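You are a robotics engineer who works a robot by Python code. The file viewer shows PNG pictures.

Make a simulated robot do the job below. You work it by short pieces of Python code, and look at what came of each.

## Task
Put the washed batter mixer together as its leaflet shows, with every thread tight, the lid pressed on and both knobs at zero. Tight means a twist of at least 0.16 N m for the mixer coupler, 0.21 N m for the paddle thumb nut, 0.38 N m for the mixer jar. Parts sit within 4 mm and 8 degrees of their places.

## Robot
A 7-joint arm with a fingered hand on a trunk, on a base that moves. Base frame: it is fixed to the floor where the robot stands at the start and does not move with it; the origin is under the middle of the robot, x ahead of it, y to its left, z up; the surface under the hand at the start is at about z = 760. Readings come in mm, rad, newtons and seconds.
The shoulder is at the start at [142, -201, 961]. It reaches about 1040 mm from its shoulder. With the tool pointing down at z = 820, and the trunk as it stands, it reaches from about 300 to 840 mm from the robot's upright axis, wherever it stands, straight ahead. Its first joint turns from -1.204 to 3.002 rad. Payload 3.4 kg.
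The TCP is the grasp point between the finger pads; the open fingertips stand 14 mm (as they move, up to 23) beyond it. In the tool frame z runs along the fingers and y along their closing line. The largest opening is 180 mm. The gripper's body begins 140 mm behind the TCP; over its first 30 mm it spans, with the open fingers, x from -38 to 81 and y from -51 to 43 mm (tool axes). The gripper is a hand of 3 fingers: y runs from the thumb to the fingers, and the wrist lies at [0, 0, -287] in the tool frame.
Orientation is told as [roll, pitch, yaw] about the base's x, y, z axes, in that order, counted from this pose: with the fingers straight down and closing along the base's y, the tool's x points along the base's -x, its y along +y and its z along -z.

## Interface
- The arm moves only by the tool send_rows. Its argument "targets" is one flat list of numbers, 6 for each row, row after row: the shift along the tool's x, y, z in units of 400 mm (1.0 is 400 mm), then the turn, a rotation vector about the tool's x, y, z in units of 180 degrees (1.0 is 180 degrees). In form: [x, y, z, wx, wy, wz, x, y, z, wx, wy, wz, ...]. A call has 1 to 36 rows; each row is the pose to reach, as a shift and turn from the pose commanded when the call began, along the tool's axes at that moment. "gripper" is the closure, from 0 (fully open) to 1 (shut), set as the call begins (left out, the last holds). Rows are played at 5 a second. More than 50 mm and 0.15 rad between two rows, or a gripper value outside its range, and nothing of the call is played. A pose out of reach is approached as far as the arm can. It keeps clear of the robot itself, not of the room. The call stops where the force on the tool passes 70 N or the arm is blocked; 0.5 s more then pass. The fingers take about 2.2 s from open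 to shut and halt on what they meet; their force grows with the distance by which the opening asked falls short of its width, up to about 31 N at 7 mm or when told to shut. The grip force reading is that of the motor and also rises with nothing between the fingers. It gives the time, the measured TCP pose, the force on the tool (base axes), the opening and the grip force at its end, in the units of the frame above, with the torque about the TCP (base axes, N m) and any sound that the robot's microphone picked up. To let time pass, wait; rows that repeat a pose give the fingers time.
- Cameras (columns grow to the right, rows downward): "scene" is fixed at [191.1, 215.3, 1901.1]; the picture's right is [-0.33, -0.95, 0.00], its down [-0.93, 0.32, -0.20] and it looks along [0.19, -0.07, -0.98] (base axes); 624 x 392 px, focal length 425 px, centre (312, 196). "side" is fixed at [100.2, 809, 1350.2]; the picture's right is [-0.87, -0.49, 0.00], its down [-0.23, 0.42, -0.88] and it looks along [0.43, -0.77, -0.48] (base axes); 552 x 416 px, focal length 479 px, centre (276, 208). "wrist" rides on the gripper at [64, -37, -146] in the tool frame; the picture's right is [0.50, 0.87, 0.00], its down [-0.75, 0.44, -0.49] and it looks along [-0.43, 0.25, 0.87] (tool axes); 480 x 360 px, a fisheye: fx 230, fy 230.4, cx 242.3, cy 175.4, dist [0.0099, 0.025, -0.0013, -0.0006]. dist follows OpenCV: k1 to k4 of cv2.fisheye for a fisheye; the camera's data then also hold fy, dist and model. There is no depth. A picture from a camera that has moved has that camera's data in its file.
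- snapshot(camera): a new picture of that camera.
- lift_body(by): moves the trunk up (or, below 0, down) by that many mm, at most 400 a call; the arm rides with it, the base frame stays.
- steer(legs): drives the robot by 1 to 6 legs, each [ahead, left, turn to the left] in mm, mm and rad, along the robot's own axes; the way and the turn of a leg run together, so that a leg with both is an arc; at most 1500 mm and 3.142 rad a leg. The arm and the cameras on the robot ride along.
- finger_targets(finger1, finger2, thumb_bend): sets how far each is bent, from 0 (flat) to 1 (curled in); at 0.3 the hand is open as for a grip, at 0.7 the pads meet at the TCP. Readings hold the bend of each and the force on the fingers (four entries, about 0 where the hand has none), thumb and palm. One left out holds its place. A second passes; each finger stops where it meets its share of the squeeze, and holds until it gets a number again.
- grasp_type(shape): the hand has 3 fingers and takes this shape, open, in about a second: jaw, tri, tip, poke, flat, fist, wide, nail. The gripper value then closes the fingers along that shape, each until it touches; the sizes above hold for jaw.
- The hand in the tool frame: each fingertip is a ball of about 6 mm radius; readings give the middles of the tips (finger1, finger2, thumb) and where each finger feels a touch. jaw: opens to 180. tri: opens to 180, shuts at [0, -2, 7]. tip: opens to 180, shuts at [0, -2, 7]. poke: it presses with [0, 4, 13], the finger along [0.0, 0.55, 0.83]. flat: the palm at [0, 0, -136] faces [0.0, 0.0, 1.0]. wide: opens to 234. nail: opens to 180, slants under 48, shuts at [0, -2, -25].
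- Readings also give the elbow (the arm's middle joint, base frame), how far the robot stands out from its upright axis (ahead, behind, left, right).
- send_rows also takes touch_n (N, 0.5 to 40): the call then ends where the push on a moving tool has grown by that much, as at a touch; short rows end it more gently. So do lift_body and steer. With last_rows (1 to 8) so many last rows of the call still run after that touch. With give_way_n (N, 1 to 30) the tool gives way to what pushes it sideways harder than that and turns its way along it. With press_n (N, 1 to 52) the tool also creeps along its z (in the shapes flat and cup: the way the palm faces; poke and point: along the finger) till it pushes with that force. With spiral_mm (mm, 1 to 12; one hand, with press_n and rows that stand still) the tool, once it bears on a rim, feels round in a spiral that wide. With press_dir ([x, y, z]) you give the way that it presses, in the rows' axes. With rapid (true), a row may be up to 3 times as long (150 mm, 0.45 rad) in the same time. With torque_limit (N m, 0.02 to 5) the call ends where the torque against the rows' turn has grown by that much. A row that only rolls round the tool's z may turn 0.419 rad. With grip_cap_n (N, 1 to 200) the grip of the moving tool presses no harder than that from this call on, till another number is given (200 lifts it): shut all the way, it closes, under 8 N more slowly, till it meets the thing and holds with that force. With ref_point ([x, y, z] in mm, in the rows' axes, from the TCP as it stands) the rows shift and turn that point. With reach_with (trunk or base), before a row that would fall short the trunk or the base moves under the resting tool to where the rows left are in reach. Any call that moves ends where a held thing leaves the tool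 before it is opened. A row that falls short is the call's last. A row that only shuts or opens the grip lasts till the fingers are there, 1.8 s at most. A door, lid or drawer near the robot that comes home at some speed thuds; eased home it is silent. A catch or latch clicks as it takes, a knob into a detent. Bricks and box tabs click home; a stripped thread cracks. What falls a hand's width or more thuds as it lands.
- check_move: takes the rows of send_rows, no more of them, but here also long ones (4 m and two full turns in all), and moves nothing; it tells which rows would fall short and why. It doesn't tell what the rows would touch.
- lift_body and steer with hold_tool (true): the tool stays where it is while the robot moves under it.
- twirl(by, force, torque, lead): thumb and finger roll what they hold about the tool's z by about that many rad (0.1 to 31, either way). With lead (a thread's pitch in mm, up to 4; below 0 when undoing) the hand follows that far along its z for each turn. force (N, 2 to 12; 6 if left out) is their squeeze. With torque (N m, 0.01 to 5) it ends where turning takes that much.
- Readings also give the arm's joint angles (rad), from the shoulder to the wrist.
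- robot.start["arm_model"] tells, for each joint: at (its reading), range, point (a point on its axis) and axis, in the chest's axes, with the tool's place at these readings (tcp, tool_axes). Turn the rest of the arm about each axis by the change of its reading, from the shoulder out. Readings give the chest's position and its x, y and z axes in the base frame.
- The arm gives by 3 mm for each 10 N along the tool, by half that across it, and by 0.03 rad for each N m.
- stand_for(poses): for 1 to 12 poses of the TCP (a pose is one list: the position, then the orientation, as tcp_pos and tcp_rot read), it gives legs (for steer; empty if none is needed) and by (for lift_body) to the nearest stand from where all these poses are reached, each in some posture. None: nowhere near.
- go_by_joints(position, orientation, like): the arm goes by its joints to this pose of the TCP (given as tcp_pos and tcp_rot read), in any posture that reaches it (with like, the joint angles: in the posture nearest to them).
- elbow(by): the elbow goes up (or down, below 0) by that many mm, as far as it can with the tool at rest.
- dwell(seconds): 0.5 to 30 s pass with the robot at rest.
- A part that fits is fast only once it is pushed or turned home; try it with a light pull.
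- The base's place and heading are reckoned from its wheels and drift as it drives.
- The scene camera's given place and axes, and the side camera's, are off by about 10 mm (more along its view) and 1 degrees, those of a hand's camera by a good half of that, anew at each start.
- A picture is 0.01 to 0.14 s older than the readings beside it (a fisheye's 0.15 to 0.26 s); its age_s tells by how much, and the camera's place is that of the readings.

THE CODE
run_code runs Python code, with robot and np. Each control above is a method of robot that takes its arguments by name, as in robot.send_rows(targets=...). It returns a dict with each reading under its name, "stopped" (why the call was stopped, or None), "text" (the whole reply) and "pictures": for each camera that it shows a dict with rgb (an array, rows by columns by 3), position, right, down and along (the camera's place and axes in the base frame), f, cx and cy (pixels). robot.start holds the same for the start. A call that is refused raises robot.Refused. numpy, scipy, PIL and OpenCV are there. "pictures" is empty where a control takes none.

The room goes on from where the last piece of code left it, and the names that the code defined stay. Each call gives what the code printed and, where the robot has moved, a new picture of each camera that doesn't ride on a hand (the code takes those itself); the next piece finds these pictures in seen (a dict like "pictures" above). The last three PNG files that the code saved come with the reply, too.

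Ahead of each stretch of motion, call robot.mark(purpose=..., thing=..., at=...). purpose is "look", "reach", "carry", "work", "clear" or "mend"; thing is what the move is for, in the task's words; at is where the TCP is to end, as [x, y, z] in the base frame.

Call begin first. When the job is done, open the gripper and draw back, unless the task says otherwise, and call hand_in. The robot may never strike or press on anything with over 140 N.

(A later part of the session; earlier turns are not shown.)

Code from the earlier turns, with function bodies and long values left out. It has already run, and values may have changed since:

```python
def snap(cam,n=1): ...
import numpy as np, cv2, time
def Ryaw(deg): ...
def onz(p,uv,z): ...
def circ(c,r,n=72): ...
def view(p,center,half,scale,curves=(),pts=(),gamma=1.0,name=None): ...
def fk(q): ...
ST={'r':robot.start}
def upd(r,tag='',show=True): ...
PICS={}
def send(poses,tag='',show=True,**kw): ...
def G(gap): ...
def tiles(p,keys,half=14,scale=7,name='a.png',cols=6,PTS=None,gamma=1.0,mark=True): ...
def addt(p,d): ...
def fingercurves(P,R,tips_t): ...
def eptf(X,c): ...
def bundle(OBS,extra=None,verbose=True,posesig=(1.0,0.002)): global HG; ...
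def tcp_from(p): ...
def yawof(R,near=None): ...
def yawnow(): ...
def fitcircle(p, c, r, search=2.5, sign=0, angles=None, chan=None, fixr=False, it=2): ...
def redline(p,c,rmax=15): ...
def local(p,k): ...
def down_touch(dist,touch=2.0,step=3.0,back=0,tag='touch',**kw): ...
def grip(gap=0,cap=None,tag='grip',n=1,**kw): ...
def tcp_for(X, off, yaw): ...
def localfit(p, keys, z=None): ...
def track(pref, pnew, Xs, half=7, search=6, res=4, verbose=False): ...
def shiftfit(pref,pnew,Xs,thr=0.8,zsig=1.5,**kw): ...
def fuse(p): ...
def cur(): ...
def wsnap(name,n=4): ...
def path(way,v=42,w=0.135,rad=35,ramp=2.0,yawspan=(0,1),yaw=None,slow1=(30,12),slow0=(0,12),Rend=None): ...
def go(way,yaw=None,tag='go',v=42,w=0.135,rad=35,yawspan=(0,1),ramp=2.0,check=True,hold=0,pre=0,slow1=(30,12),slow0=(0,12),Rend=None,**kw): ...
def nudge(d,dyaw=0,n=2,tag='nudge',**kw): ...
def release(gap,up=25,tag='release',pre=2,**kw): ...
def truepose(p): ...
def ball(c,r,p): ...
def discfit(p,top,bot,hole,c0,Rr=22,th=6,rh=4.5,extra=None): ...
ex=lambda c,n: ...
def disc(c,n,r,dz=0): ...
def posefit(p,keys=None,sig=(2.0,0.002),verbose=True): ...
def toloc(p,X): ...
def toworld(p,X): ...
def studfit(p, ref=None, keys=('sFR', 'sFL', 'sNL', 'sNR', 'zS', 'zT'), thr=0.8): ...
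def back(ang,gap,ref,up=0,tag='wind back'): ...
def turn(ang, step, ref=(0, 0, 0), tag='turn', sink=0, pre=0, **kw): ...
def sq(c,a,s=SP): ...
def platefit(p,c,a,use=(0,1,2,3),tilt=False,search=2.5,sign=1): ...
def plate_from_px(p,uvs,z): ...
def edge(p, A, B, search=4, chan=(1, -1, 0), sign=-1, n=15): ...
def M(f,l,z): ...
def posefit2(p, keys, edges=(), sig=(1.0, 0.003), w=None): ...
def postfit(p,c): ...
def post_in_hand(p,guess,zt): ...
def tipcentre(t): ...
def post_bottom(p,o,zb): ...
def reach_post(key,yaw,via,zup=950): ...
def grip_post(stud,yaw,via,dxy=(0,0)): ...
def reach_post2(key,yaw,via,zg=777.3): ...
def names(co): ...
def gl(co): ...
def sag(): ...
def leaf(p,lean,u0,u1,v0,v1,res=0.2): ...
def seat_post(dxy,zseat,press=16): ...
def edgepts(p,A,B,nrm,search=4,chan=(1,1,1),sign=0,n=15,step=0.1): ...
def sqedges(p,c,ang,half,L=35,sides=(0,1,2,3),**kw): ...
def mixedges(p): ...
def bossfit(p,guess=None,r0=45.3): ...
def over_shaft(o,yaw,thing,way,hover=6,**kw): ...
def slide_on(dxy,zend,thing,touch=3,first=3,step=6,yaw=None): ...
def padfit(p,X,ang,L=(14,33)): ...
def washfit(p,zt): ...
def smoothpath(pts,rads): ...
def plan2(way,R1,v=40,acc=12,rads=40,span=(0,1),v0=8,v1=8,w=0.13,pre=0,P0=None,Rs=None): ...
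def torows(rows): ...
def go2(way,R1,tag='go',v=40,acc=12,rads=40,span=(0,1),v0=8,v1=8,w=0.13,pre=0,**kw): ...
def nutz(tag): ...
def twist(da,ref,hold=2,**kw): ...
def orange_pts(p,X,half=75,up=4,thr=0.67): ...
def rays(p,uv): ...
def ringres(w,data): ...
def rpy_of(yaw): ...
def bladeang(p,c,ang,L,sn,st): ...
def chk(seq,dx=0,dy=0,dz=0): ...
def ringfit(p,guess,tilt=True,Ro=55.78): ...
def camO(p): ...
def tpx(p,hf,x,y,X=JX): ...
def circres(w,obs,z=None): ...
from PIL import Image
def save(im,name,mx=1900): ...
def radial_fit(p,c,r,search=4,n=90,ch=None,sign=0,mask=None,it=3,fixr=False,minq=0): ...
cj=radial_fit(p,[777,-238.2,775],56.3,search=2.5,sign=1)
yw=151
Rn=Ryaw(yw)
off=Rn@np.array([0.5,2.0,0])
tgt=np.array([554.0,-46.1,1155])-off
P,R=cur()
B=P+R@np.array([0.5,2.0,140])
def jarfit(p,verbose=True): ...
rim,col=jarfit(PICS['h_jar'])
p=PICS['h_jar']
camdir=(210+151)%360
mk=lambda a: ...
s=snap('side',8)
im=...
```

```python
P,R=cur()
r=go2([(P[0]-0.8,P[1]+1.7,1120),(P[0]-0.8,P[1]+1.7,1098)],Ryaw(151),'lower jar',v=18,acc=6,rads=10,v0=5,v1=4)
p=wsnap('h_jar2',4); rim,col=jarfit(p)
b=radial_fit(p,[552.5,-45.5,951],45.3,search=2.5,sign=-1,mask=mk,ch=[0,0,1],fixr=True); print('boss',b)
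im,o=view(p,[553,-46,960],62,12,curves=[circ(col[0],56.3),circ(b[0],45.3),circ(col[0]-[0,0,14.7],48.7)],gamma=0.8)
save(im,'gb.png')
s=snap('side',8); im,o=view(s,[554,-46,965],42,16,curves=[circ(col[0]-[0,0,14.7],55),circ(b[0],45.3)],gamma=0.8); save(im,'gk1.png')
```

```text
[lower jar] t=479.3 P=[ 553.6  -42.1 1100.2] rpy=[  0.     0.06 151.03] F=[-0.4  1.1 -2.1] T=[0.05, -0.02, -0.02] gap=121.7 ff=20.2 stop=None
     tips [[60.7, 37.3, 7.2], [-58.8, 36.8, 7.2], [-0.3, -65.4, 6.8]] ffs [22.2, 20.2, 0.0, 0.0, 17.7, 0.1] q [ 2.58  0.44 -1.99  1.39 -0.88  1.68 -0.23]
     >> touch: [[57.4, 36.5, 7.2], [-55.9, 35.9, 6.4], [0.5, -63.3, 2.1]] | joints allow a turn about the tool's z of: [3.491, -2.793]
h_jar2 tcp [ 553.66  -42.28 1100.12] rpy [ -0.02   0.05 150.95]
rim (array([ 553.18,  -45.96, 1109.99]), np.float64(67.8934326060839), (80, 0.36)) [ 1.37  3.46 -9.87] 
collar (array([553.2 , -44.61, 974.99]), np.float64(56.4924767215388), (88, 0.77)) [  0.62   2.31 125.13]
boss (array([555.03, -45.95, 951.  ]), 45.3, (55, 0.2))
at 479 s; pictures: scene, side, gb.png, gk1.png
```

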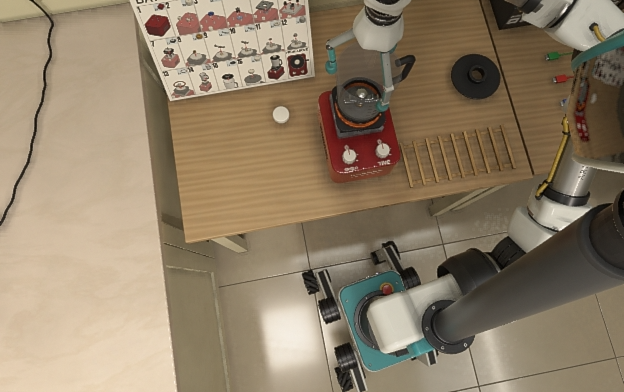

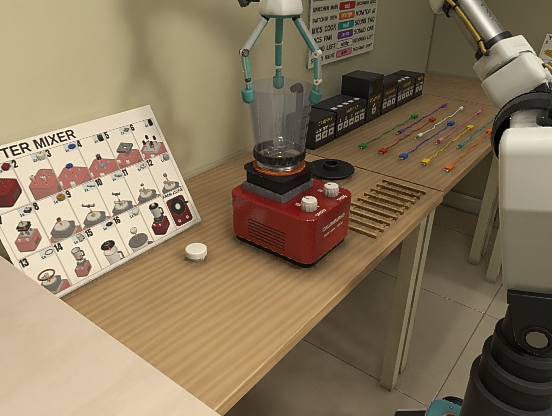

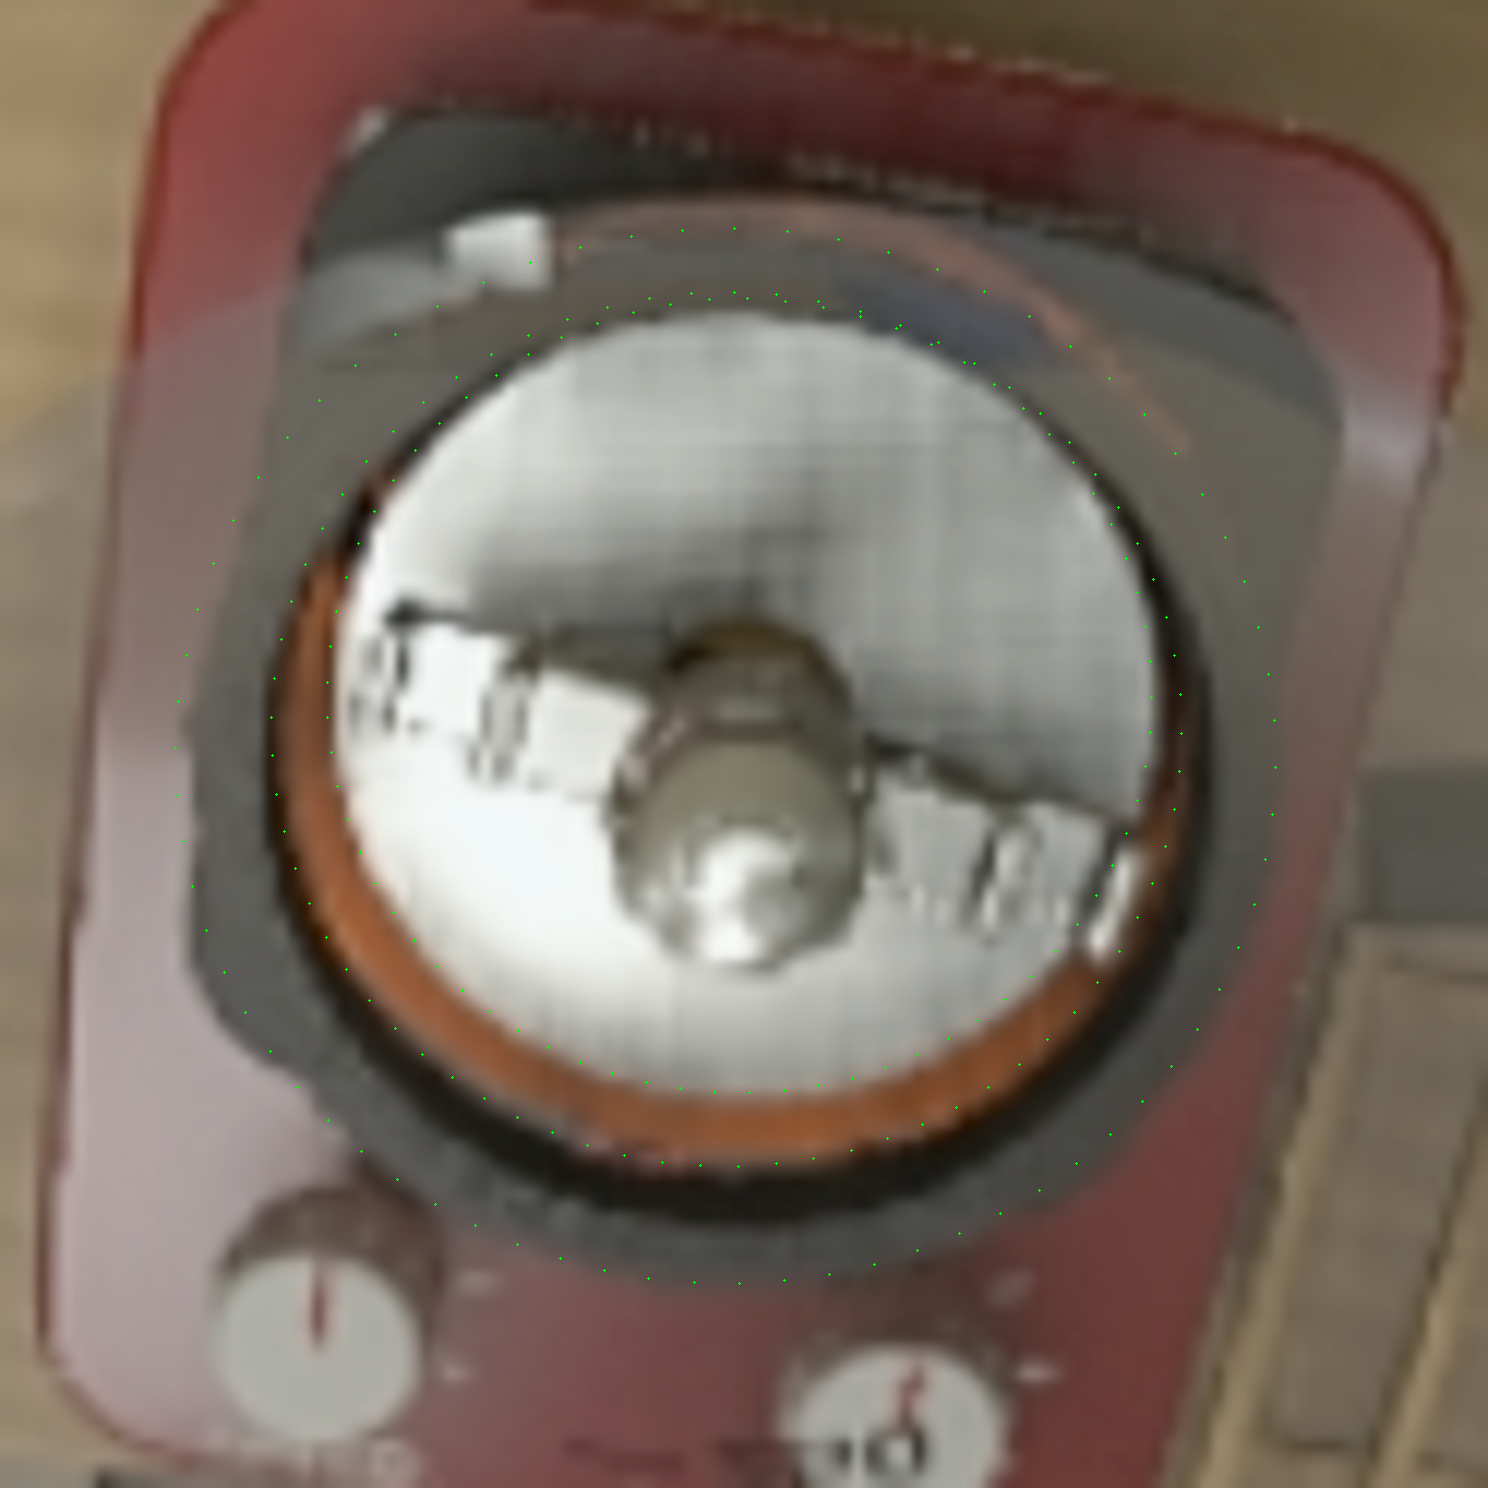

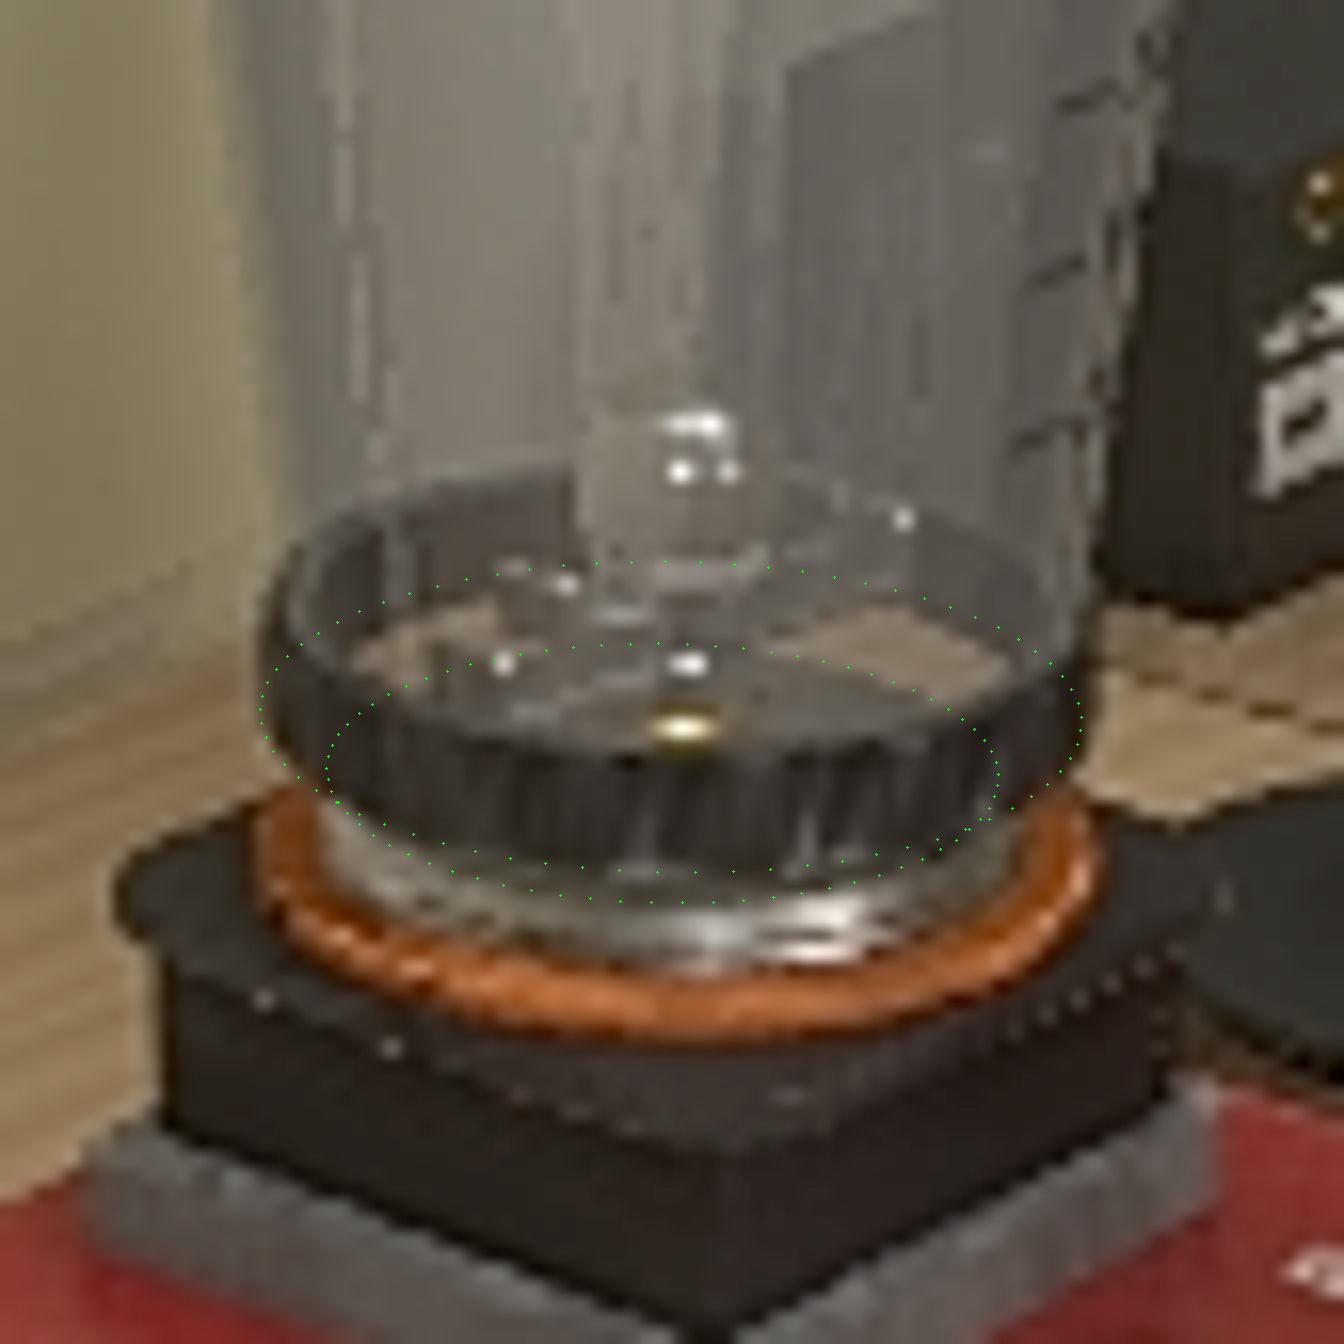

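```python
P,R=cur()
rows=[(P+[1.2,-1.0,-2],Ryaw(151)),(P+[1.3,-1.1,-5],Ryaw(151))]+[(P+[1.3,-1.1,-5-2.5*i],Ryaw(151)) for i in range(1,9)]
r=send(rows,'set jar',touch_n=3.0)
p=wsnap('s_jar',4); rim,col=jarfit(p)
b=radial_fit(p,[554.5,-46,951],45.3,search=2.5,sign=-1,mask=mk,ch=[0,0,1],fixr=True); print('boss',b)
im,o=view(p,[553,-46,960],62,12,curves=[circ(col[0],56.3),circ(b[0],45.3)],gamma=0.8)
save(im,'gb.png')
s=snap('side',8); im,o=view(s,[554,-46,965],42,16,gamma=0.8); save(im,'gk1.png')
```

```text
[set jar] t=481.4 P=[ 555.2  -42.6 1087. ] rpy=[  0.     0.   150.92] F=[-0.6  2.  -1. ] T=[0.01, -0.06, -0.01] gap=121.7 ff=20.3 stop=stopped in row 8: the force on the tool changed by as much as was asked; the commanded pose now lies on the row's line, as far along as the tool got
     tips [[59.8, 37.8, 7.4], [-58.8, 36.8, 7.2], [-0.3, -65.4, 6.8]] ffs [21.3, 20.8, 0.0, 0.0, 18.4, 0.1] q [ 2.56  0.45 -1.99  1.41 -0.89  1.66 -0.22]
     >> touch: [[58.2, 36.4, 7.2], [-56.2, 36.6, 7.2], [-0.4, -62.1, 2.0]] | joints allow a turn about the tool's z of: [3.491, -2.967] | stopped in row 8: the force on the tool changed by as much as was asked; the commanded pose now lies on the row's line, as far along as the tool got
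s_jar tcp [ 554.75  -42.48 1086.88] rpy [  0.01   0.01 151.03]
rim (array([ 553.89,  -46.39, 1096.75]), np.float64(68.04674421511606), (81, 0.24)) [ 1.15  3.84 -9.87] 
collar (array([553.75, -44.9 , 961.75]), np.float64(56.18812871928531), (87, 1.08)) [  0.29   2.58 125.13]
boss (array([553.21, -45.68, 951.  ]), 45.3, (55, 0.3))
at 481 s; pictures: scene, side, gb.png, gk1.png
```

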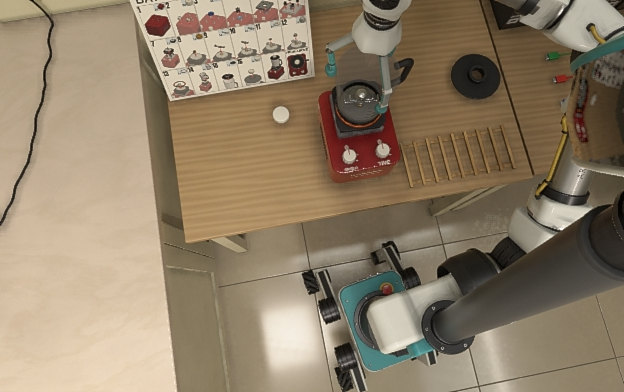

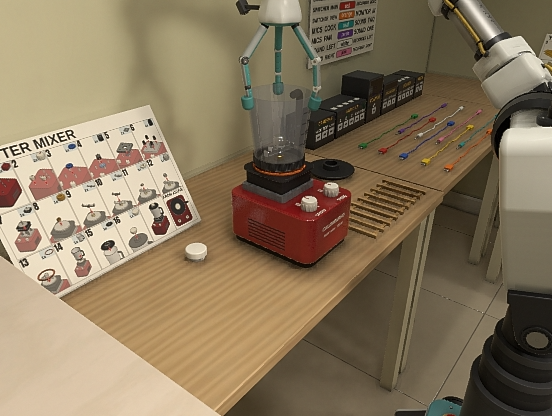

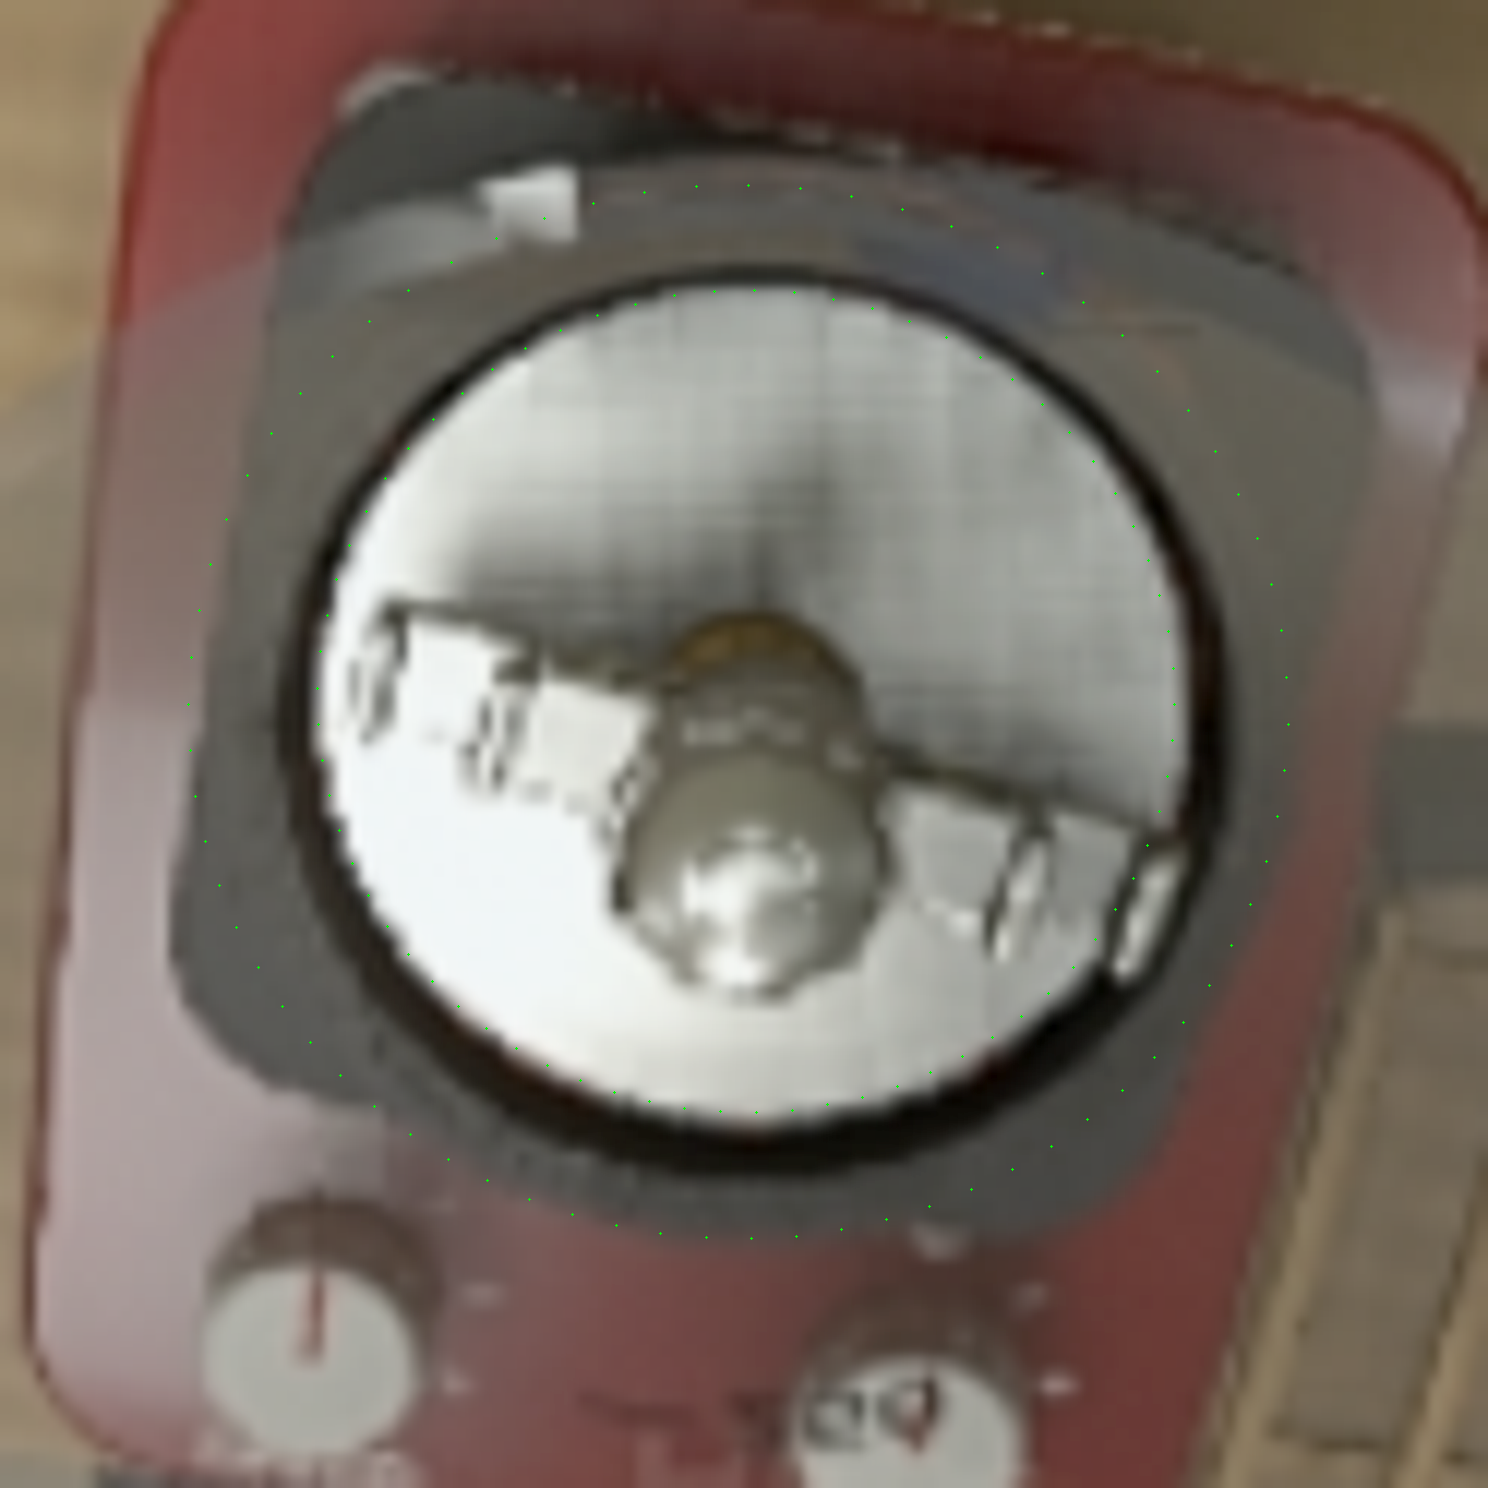

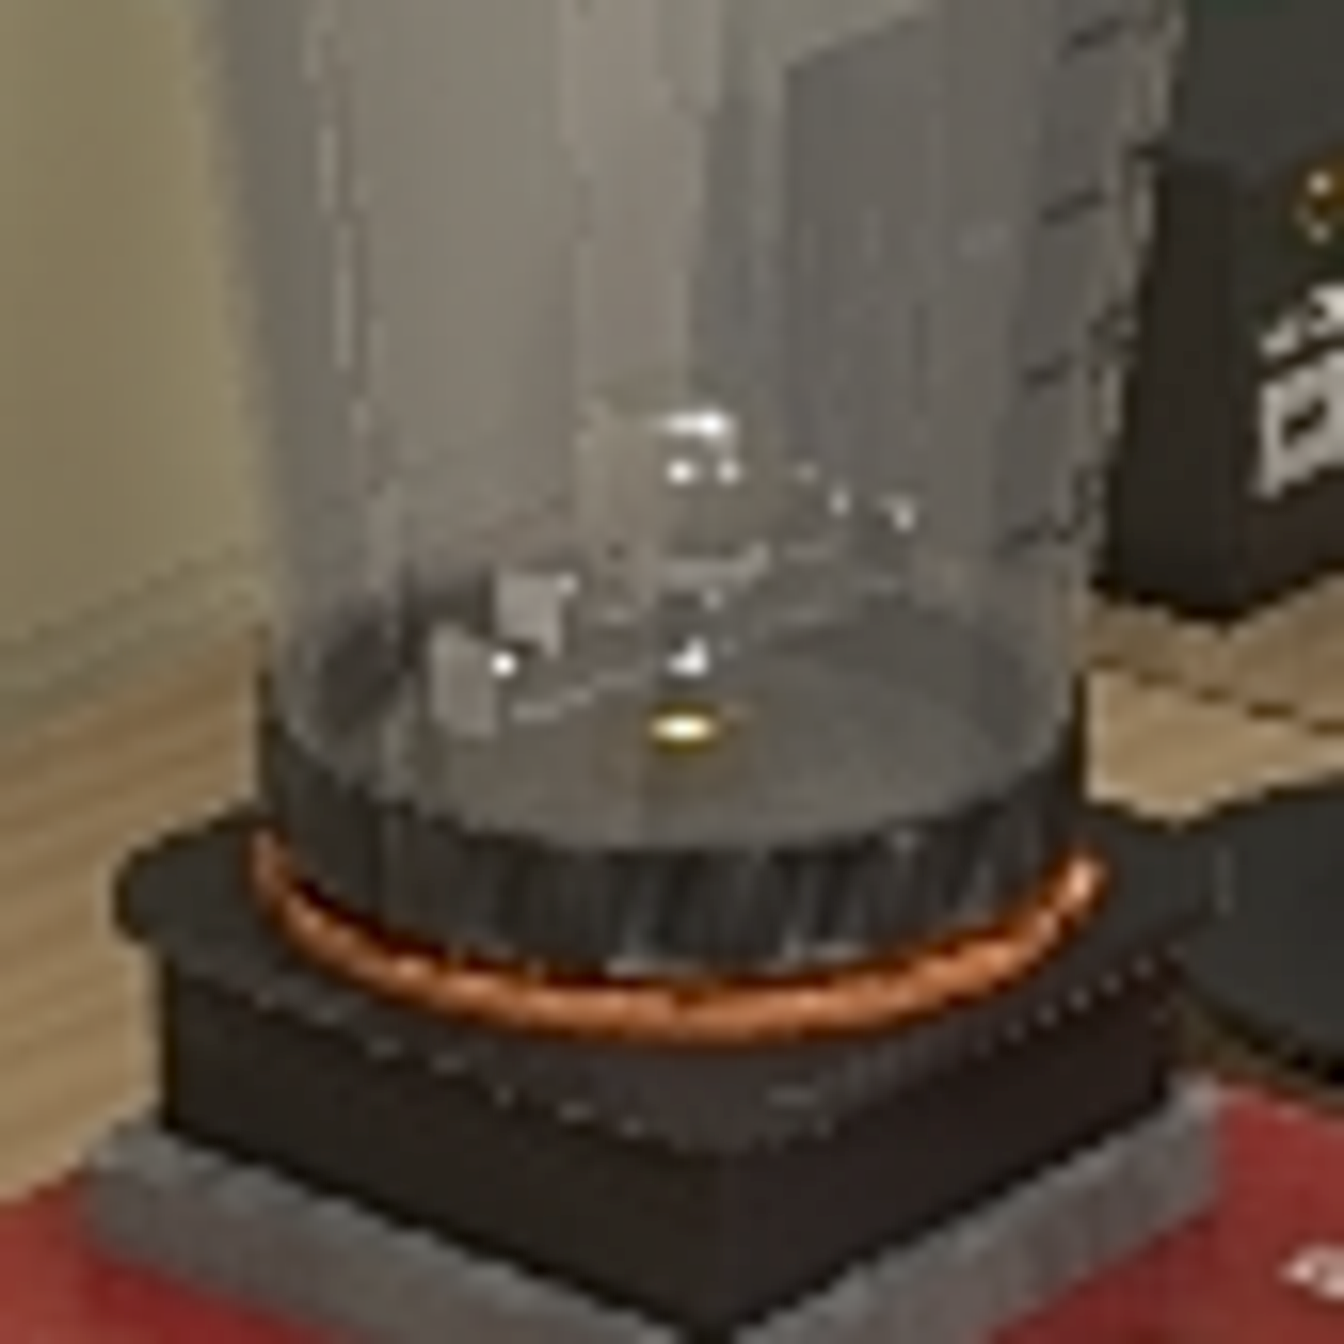

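```python
robot.mark(purpose="work", thing="mixer jar", at=[554,-45,1080])
r=turn(3.25,0.16,ref=(0.8,3.2,0),tag='jar 1',gripper=1.0,press_n=2.0,torque_limit=0.22,grip_cap_n=9)
p=wsnap('jar1',4)
save(np.array(Image.fromarray(np.clip(p['rgb'],0,255).astype(np.uint8)).resize((1200,900),Image.LANCZOS)),'gb.png')
s=snap('side',8); im,o=view(s,[554,-46,965],42,16,gamma=0.8); save(im,'gk1.png')
```

```text
[jar 1] t=486.4 P=[ 553.7  -49.  1084.1] rpy=[ -0.06   0.4  -35.12] F=[-1.2 -0.1 -2.2] T=[-0.02, -0.1, 0.1] gap=124.7 ff=9.4 stop=None
     tips [[60.7, 38.2, 7.2], [-58.8, 36.8, 7.2], [-0.4, -67.0, 6.9]] ffs [9.7, 9.4, 0.0, 0.0, 6.1, 0.0] q [ 2.87  0.28 -2.52  1.49 -0.5   1.41  2.75]
     >> touch: [[57.6, 35.8, 7.0], [-56.0, 35.2, 6.9], [-0.5, -62.9, 0.1]] | joints allow a turn about the tool's z of: [0.175, -6.109]
     yaw 151.02684051834638 -> -35.20305312979694
jar1 tcp [ 553.45  -48.87 1083.95] rpy [ -0.12   0.37 -35.2 ]
at 486 s; pictures: scene, side, gb.png, gk1.png
```

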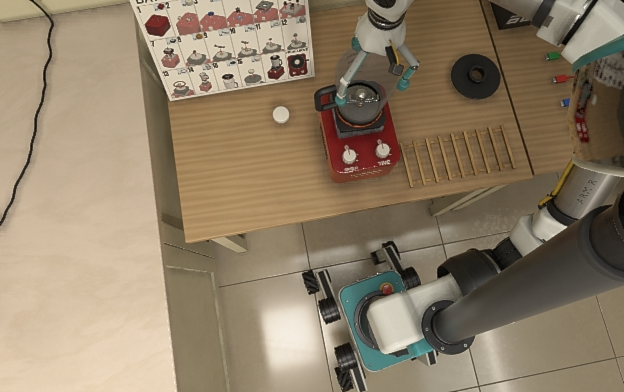

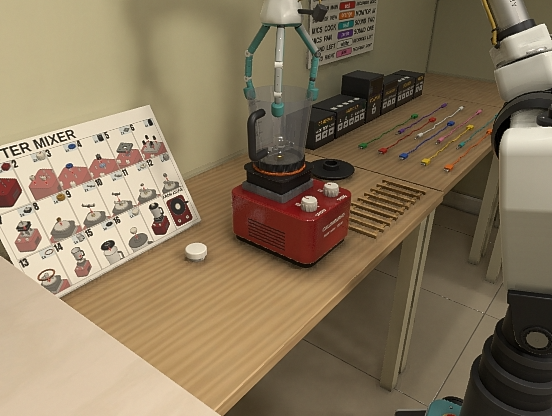

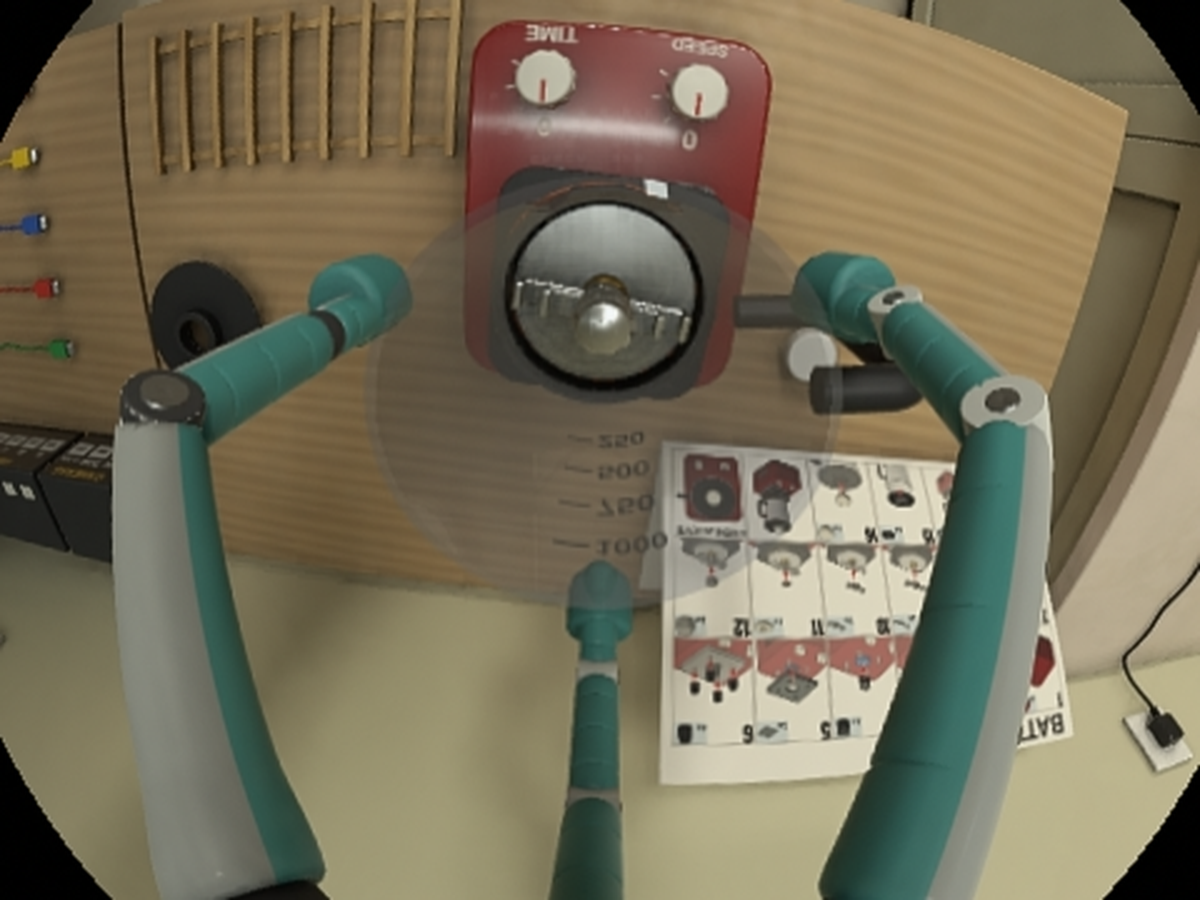

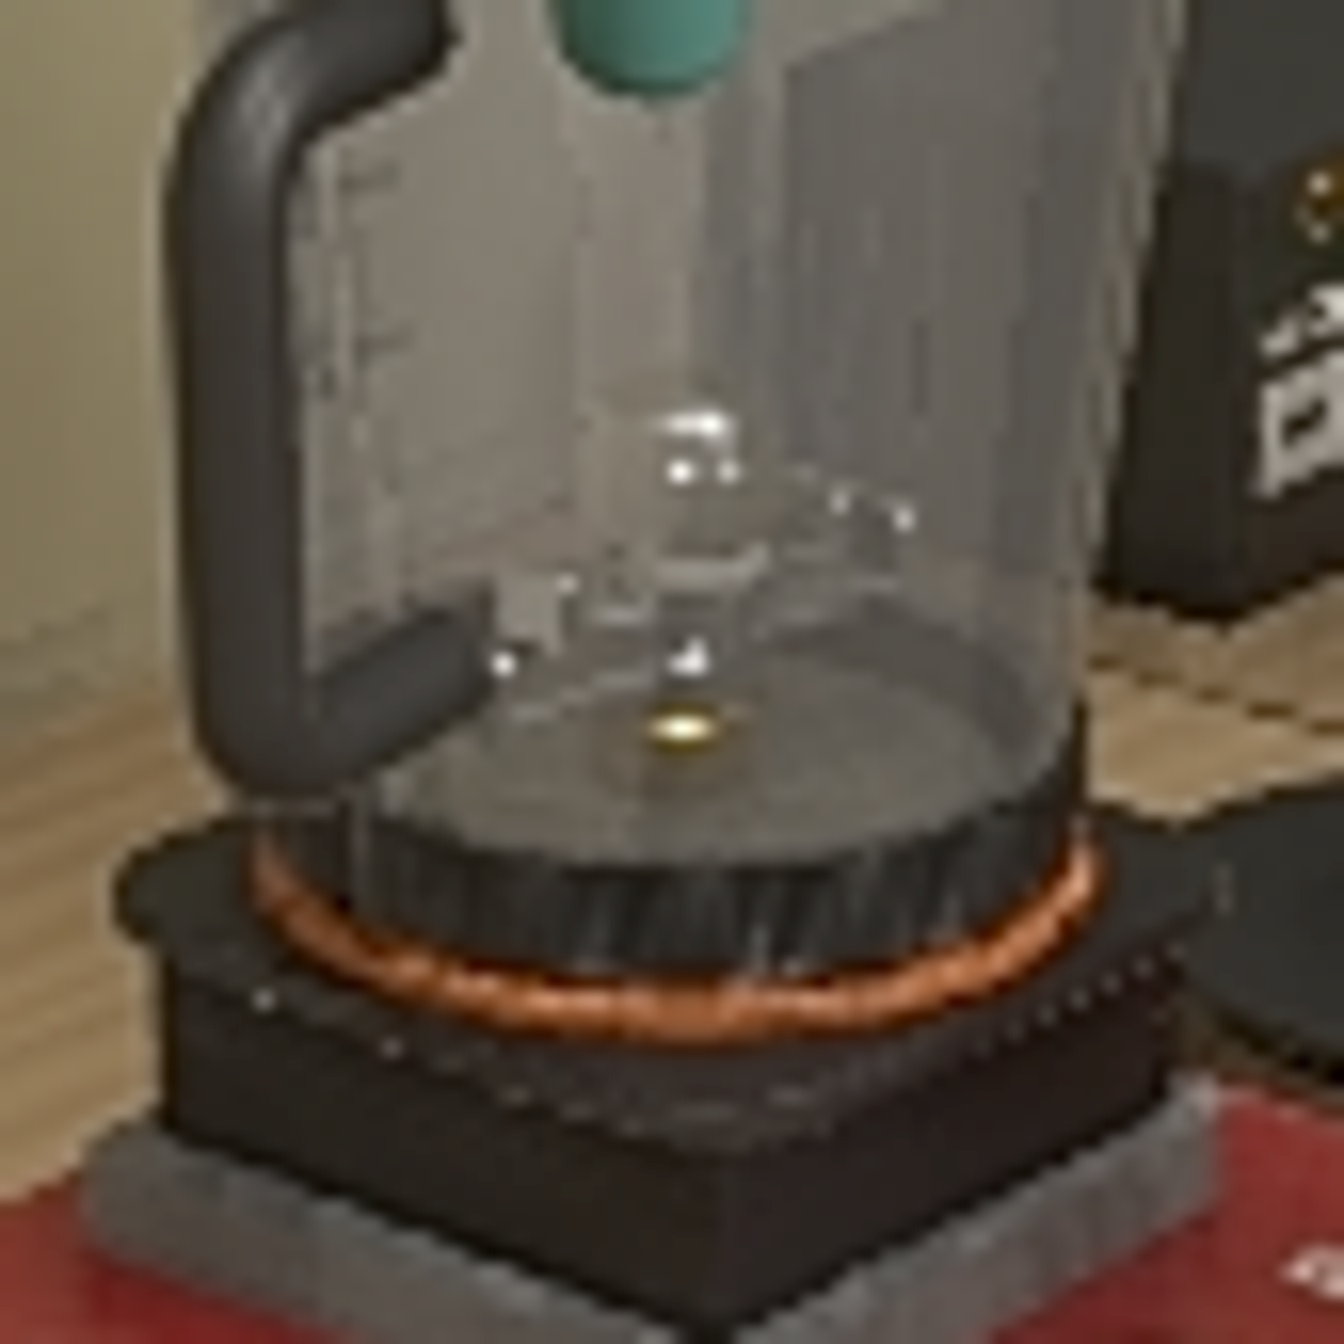

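```python
rim,col=jarfit(PICS['jar1'])
def back2(ang,gap,ref,up,tag='wind back',down=None):
    down=up if down is None else down
    n=int(np.ceil(abs(ang)/0.39))+1; t=np.arange(1,n+1.); vm=1/(n-1); g=np.r_[0,0,np.where(t>n-1,1,vm*(t-0.5))]
    h=np.full(len(g),float(up)); h[0]=0; h[1]=0.15*up; h[2]=0.6*up; h[-3]=up-0.25*down; h[-2]=up-0.75*down; h[-1]=up-down
    rows=[]
    for gi,hi in zip(g,h): rows+=[0,0,-hi/400,0,0,-ang*gi/np.pi]
    print(np.degrees(g*ang).round(), h.round(1))
    y0=yawnow(); q0=ST['r']['joint angles'][6]
    r=robot.send_rows(targets=[float(x) for x in rows],gripper=G(gap),ref_point=[float(x) for x in ref])
    ST['yaw']=y0+np.degrees(ang); upd(r,tag); ST['yaw']=yawnow(); return r
try:
    r=back2(np.radians(298),156,(0.7,2.9,0),18)
except robot.Refused as e: print('refused',e)
p=wsnap('jar1b',4)
save(np.array(Image.fromarray(np.clip(p['rgb'],0,255).astype(np.uint8)).resize((1200,900),Image.LANCZOS)),'gb.png')
rim,col=jarfit(p)
```

```text
rim (array([ 554.2 ,  -45.37, 1093.82]), np.float64(67.81967069513034), (77, 0.28)) [ 1.48  3.27 -9.86] 
collar (array([553.58, -45.98, 958.82]), np.float64(55.960870633013585), (89, 0.83)) [  0.76   2.71 125.13]
[  0.   0.  11.  32.  53.  74.  96. 117. 138. 160. 181. 202. 224. 245. 266. 287. 298.] [ 0.   2.7 10.8 18.  18.  18.  18.  18.  18.  18.  18.  18.  18.  18.  13.5  4.5  0. ]
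refused row 3 steps farther than a row can; nothing moved
jar1b tcp [ 553.45  -48.87 1083.95] rpy [ -0.12   0.37 -35.2 ]
rim (array([ 554.21,  -45.39, 1093.82]), np.float64(67.79072750378914), (75, 0.24)) [ 1.45  3.27 -9.86] 
collar (array([553.59, -45.74, 958.82]), np.float64(55.9385065076979), (88, 1.01)) [  0.89   2.91 125.13]
at 486 s; pictures: scene, side, gb.png
```

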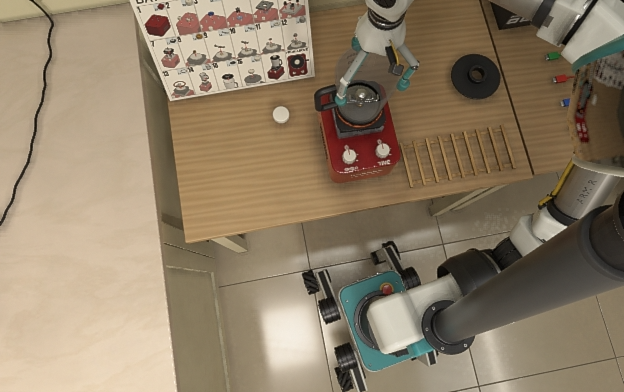

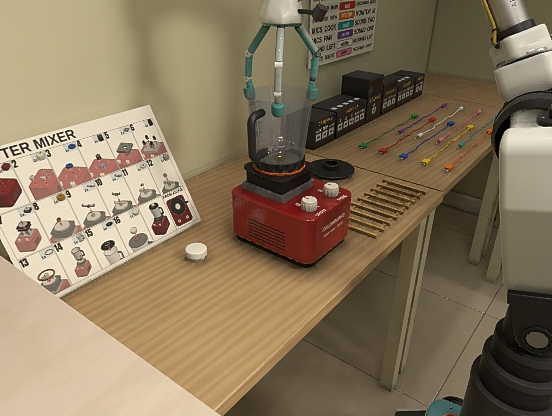

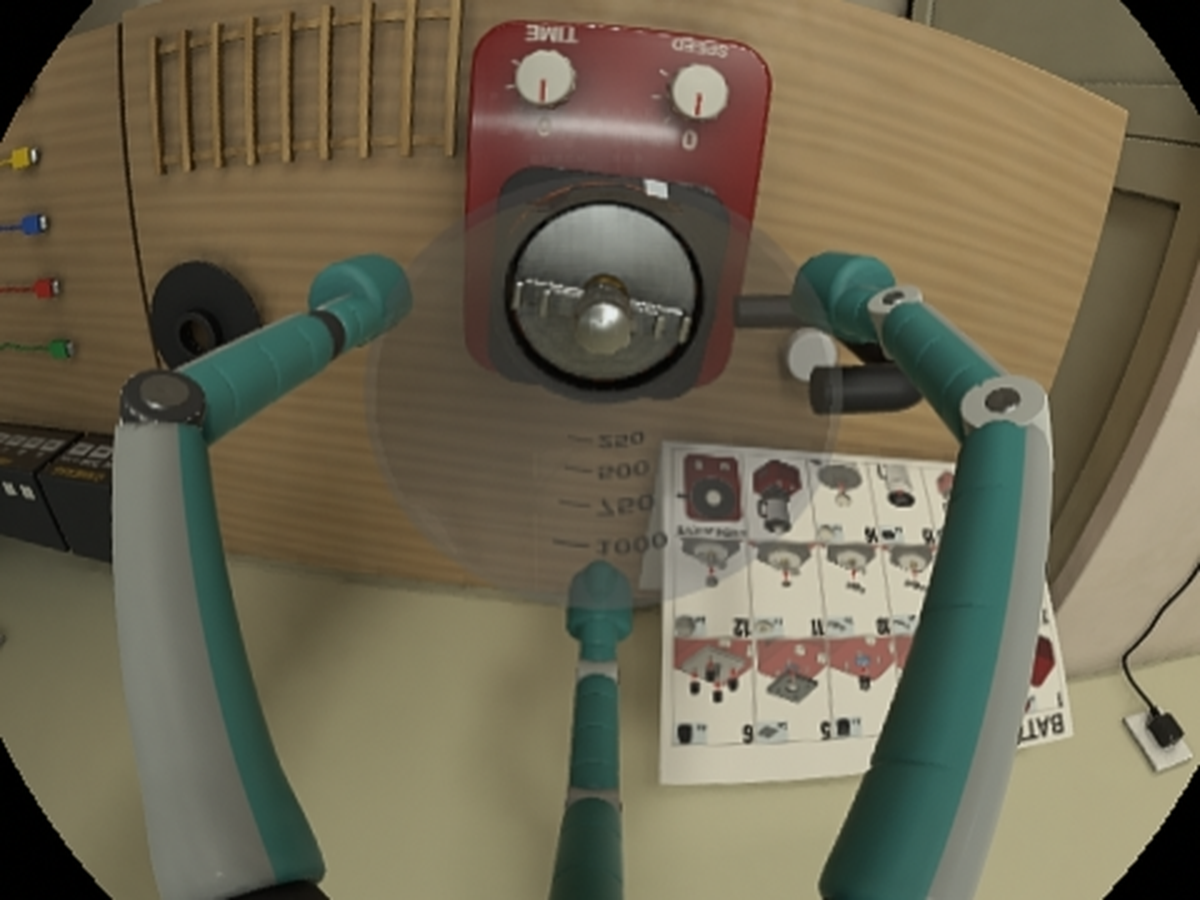

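```python
def back2(ang,gap,ref,up,tag='wind back',down=None):
    down=up if down is None else down
    a0,a1=0.22,ang-0.26
    n=int(np.ceil((a1-a0)/0.39))
    g=np.r_[0,0,0.08,a0,np.linspace(a0,a1,n+1)[1:],ang-0.12,ang-0.03,ang]
    h=np.r_[0,0.2*up,0.65*up,up,[up]*n,up-0.35*down,up-0.8*down,up-down]
    rows=[]
    for gi,hi in zip(g,h): rows+=[0,0,-hi/400,0,0,-gi/np.pi]
    y0=yawnow()
    r=robot.send_rows(targets=[float(x) for x in rows],gripper=G(gap),ref_point=[float(x) for x in ref])
    ST['yaw']=y0+np.degrees(ang); upd(r,tag); ST['yaw']=yawnow(); return r
try:
    r=back2(np.radians(298),156,(0.8,2.8,0),18)
    p=wsnap('jar1b',4)
    save(np.array(Image.fromarray(np.clip(p['rgb'],0,255).astype(np.uint8)).resize((1200,900),Image.LANCZOS)),'gb.png')
    rim,col=jarfit(p)
except robot.Refused as e: print('refused',e)
```

```text
[wind back] t=492.4 P=[ 551.6  -45.9 1085.1] rpy=[ -0.17   0.23 -97.29] F=[ 0.1  0.3 -0.6] T=[0.0, -0.02, -0.02] gap=156.0 ff=0.1 stop=None
     tips [[73.4, 43.1, 7.0], [-72.8, 42.8, 6.7], [0.2, -85.2, 7.0]] ffs [0.0, 0.1, 0.0, 0.1, 0.1, 0.0] q [ 2.33  0.49 -1.65  1.41 -1.11  1.83 -2.06]
     >> joints allow a turn about the tool's z of: [5.411, -0.873]
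jar1b tcp [ 551.19  -46.3  1084.8 ] rpy [ -0.26   0.12 -97.23]
rim (array([ 554.57,  -45.02, 1094.66]), np.float64(67.69394431767002), (81, 0.12)) [ 1.72  3.14 -9.87] 
collar (array([551.86, -45.49, 959.66]), np.float64(55.6851257819458), (90, 1.08)) [  0.62   1.12 125.14]
at 492 s; pictures: scene, side, gb.png
```

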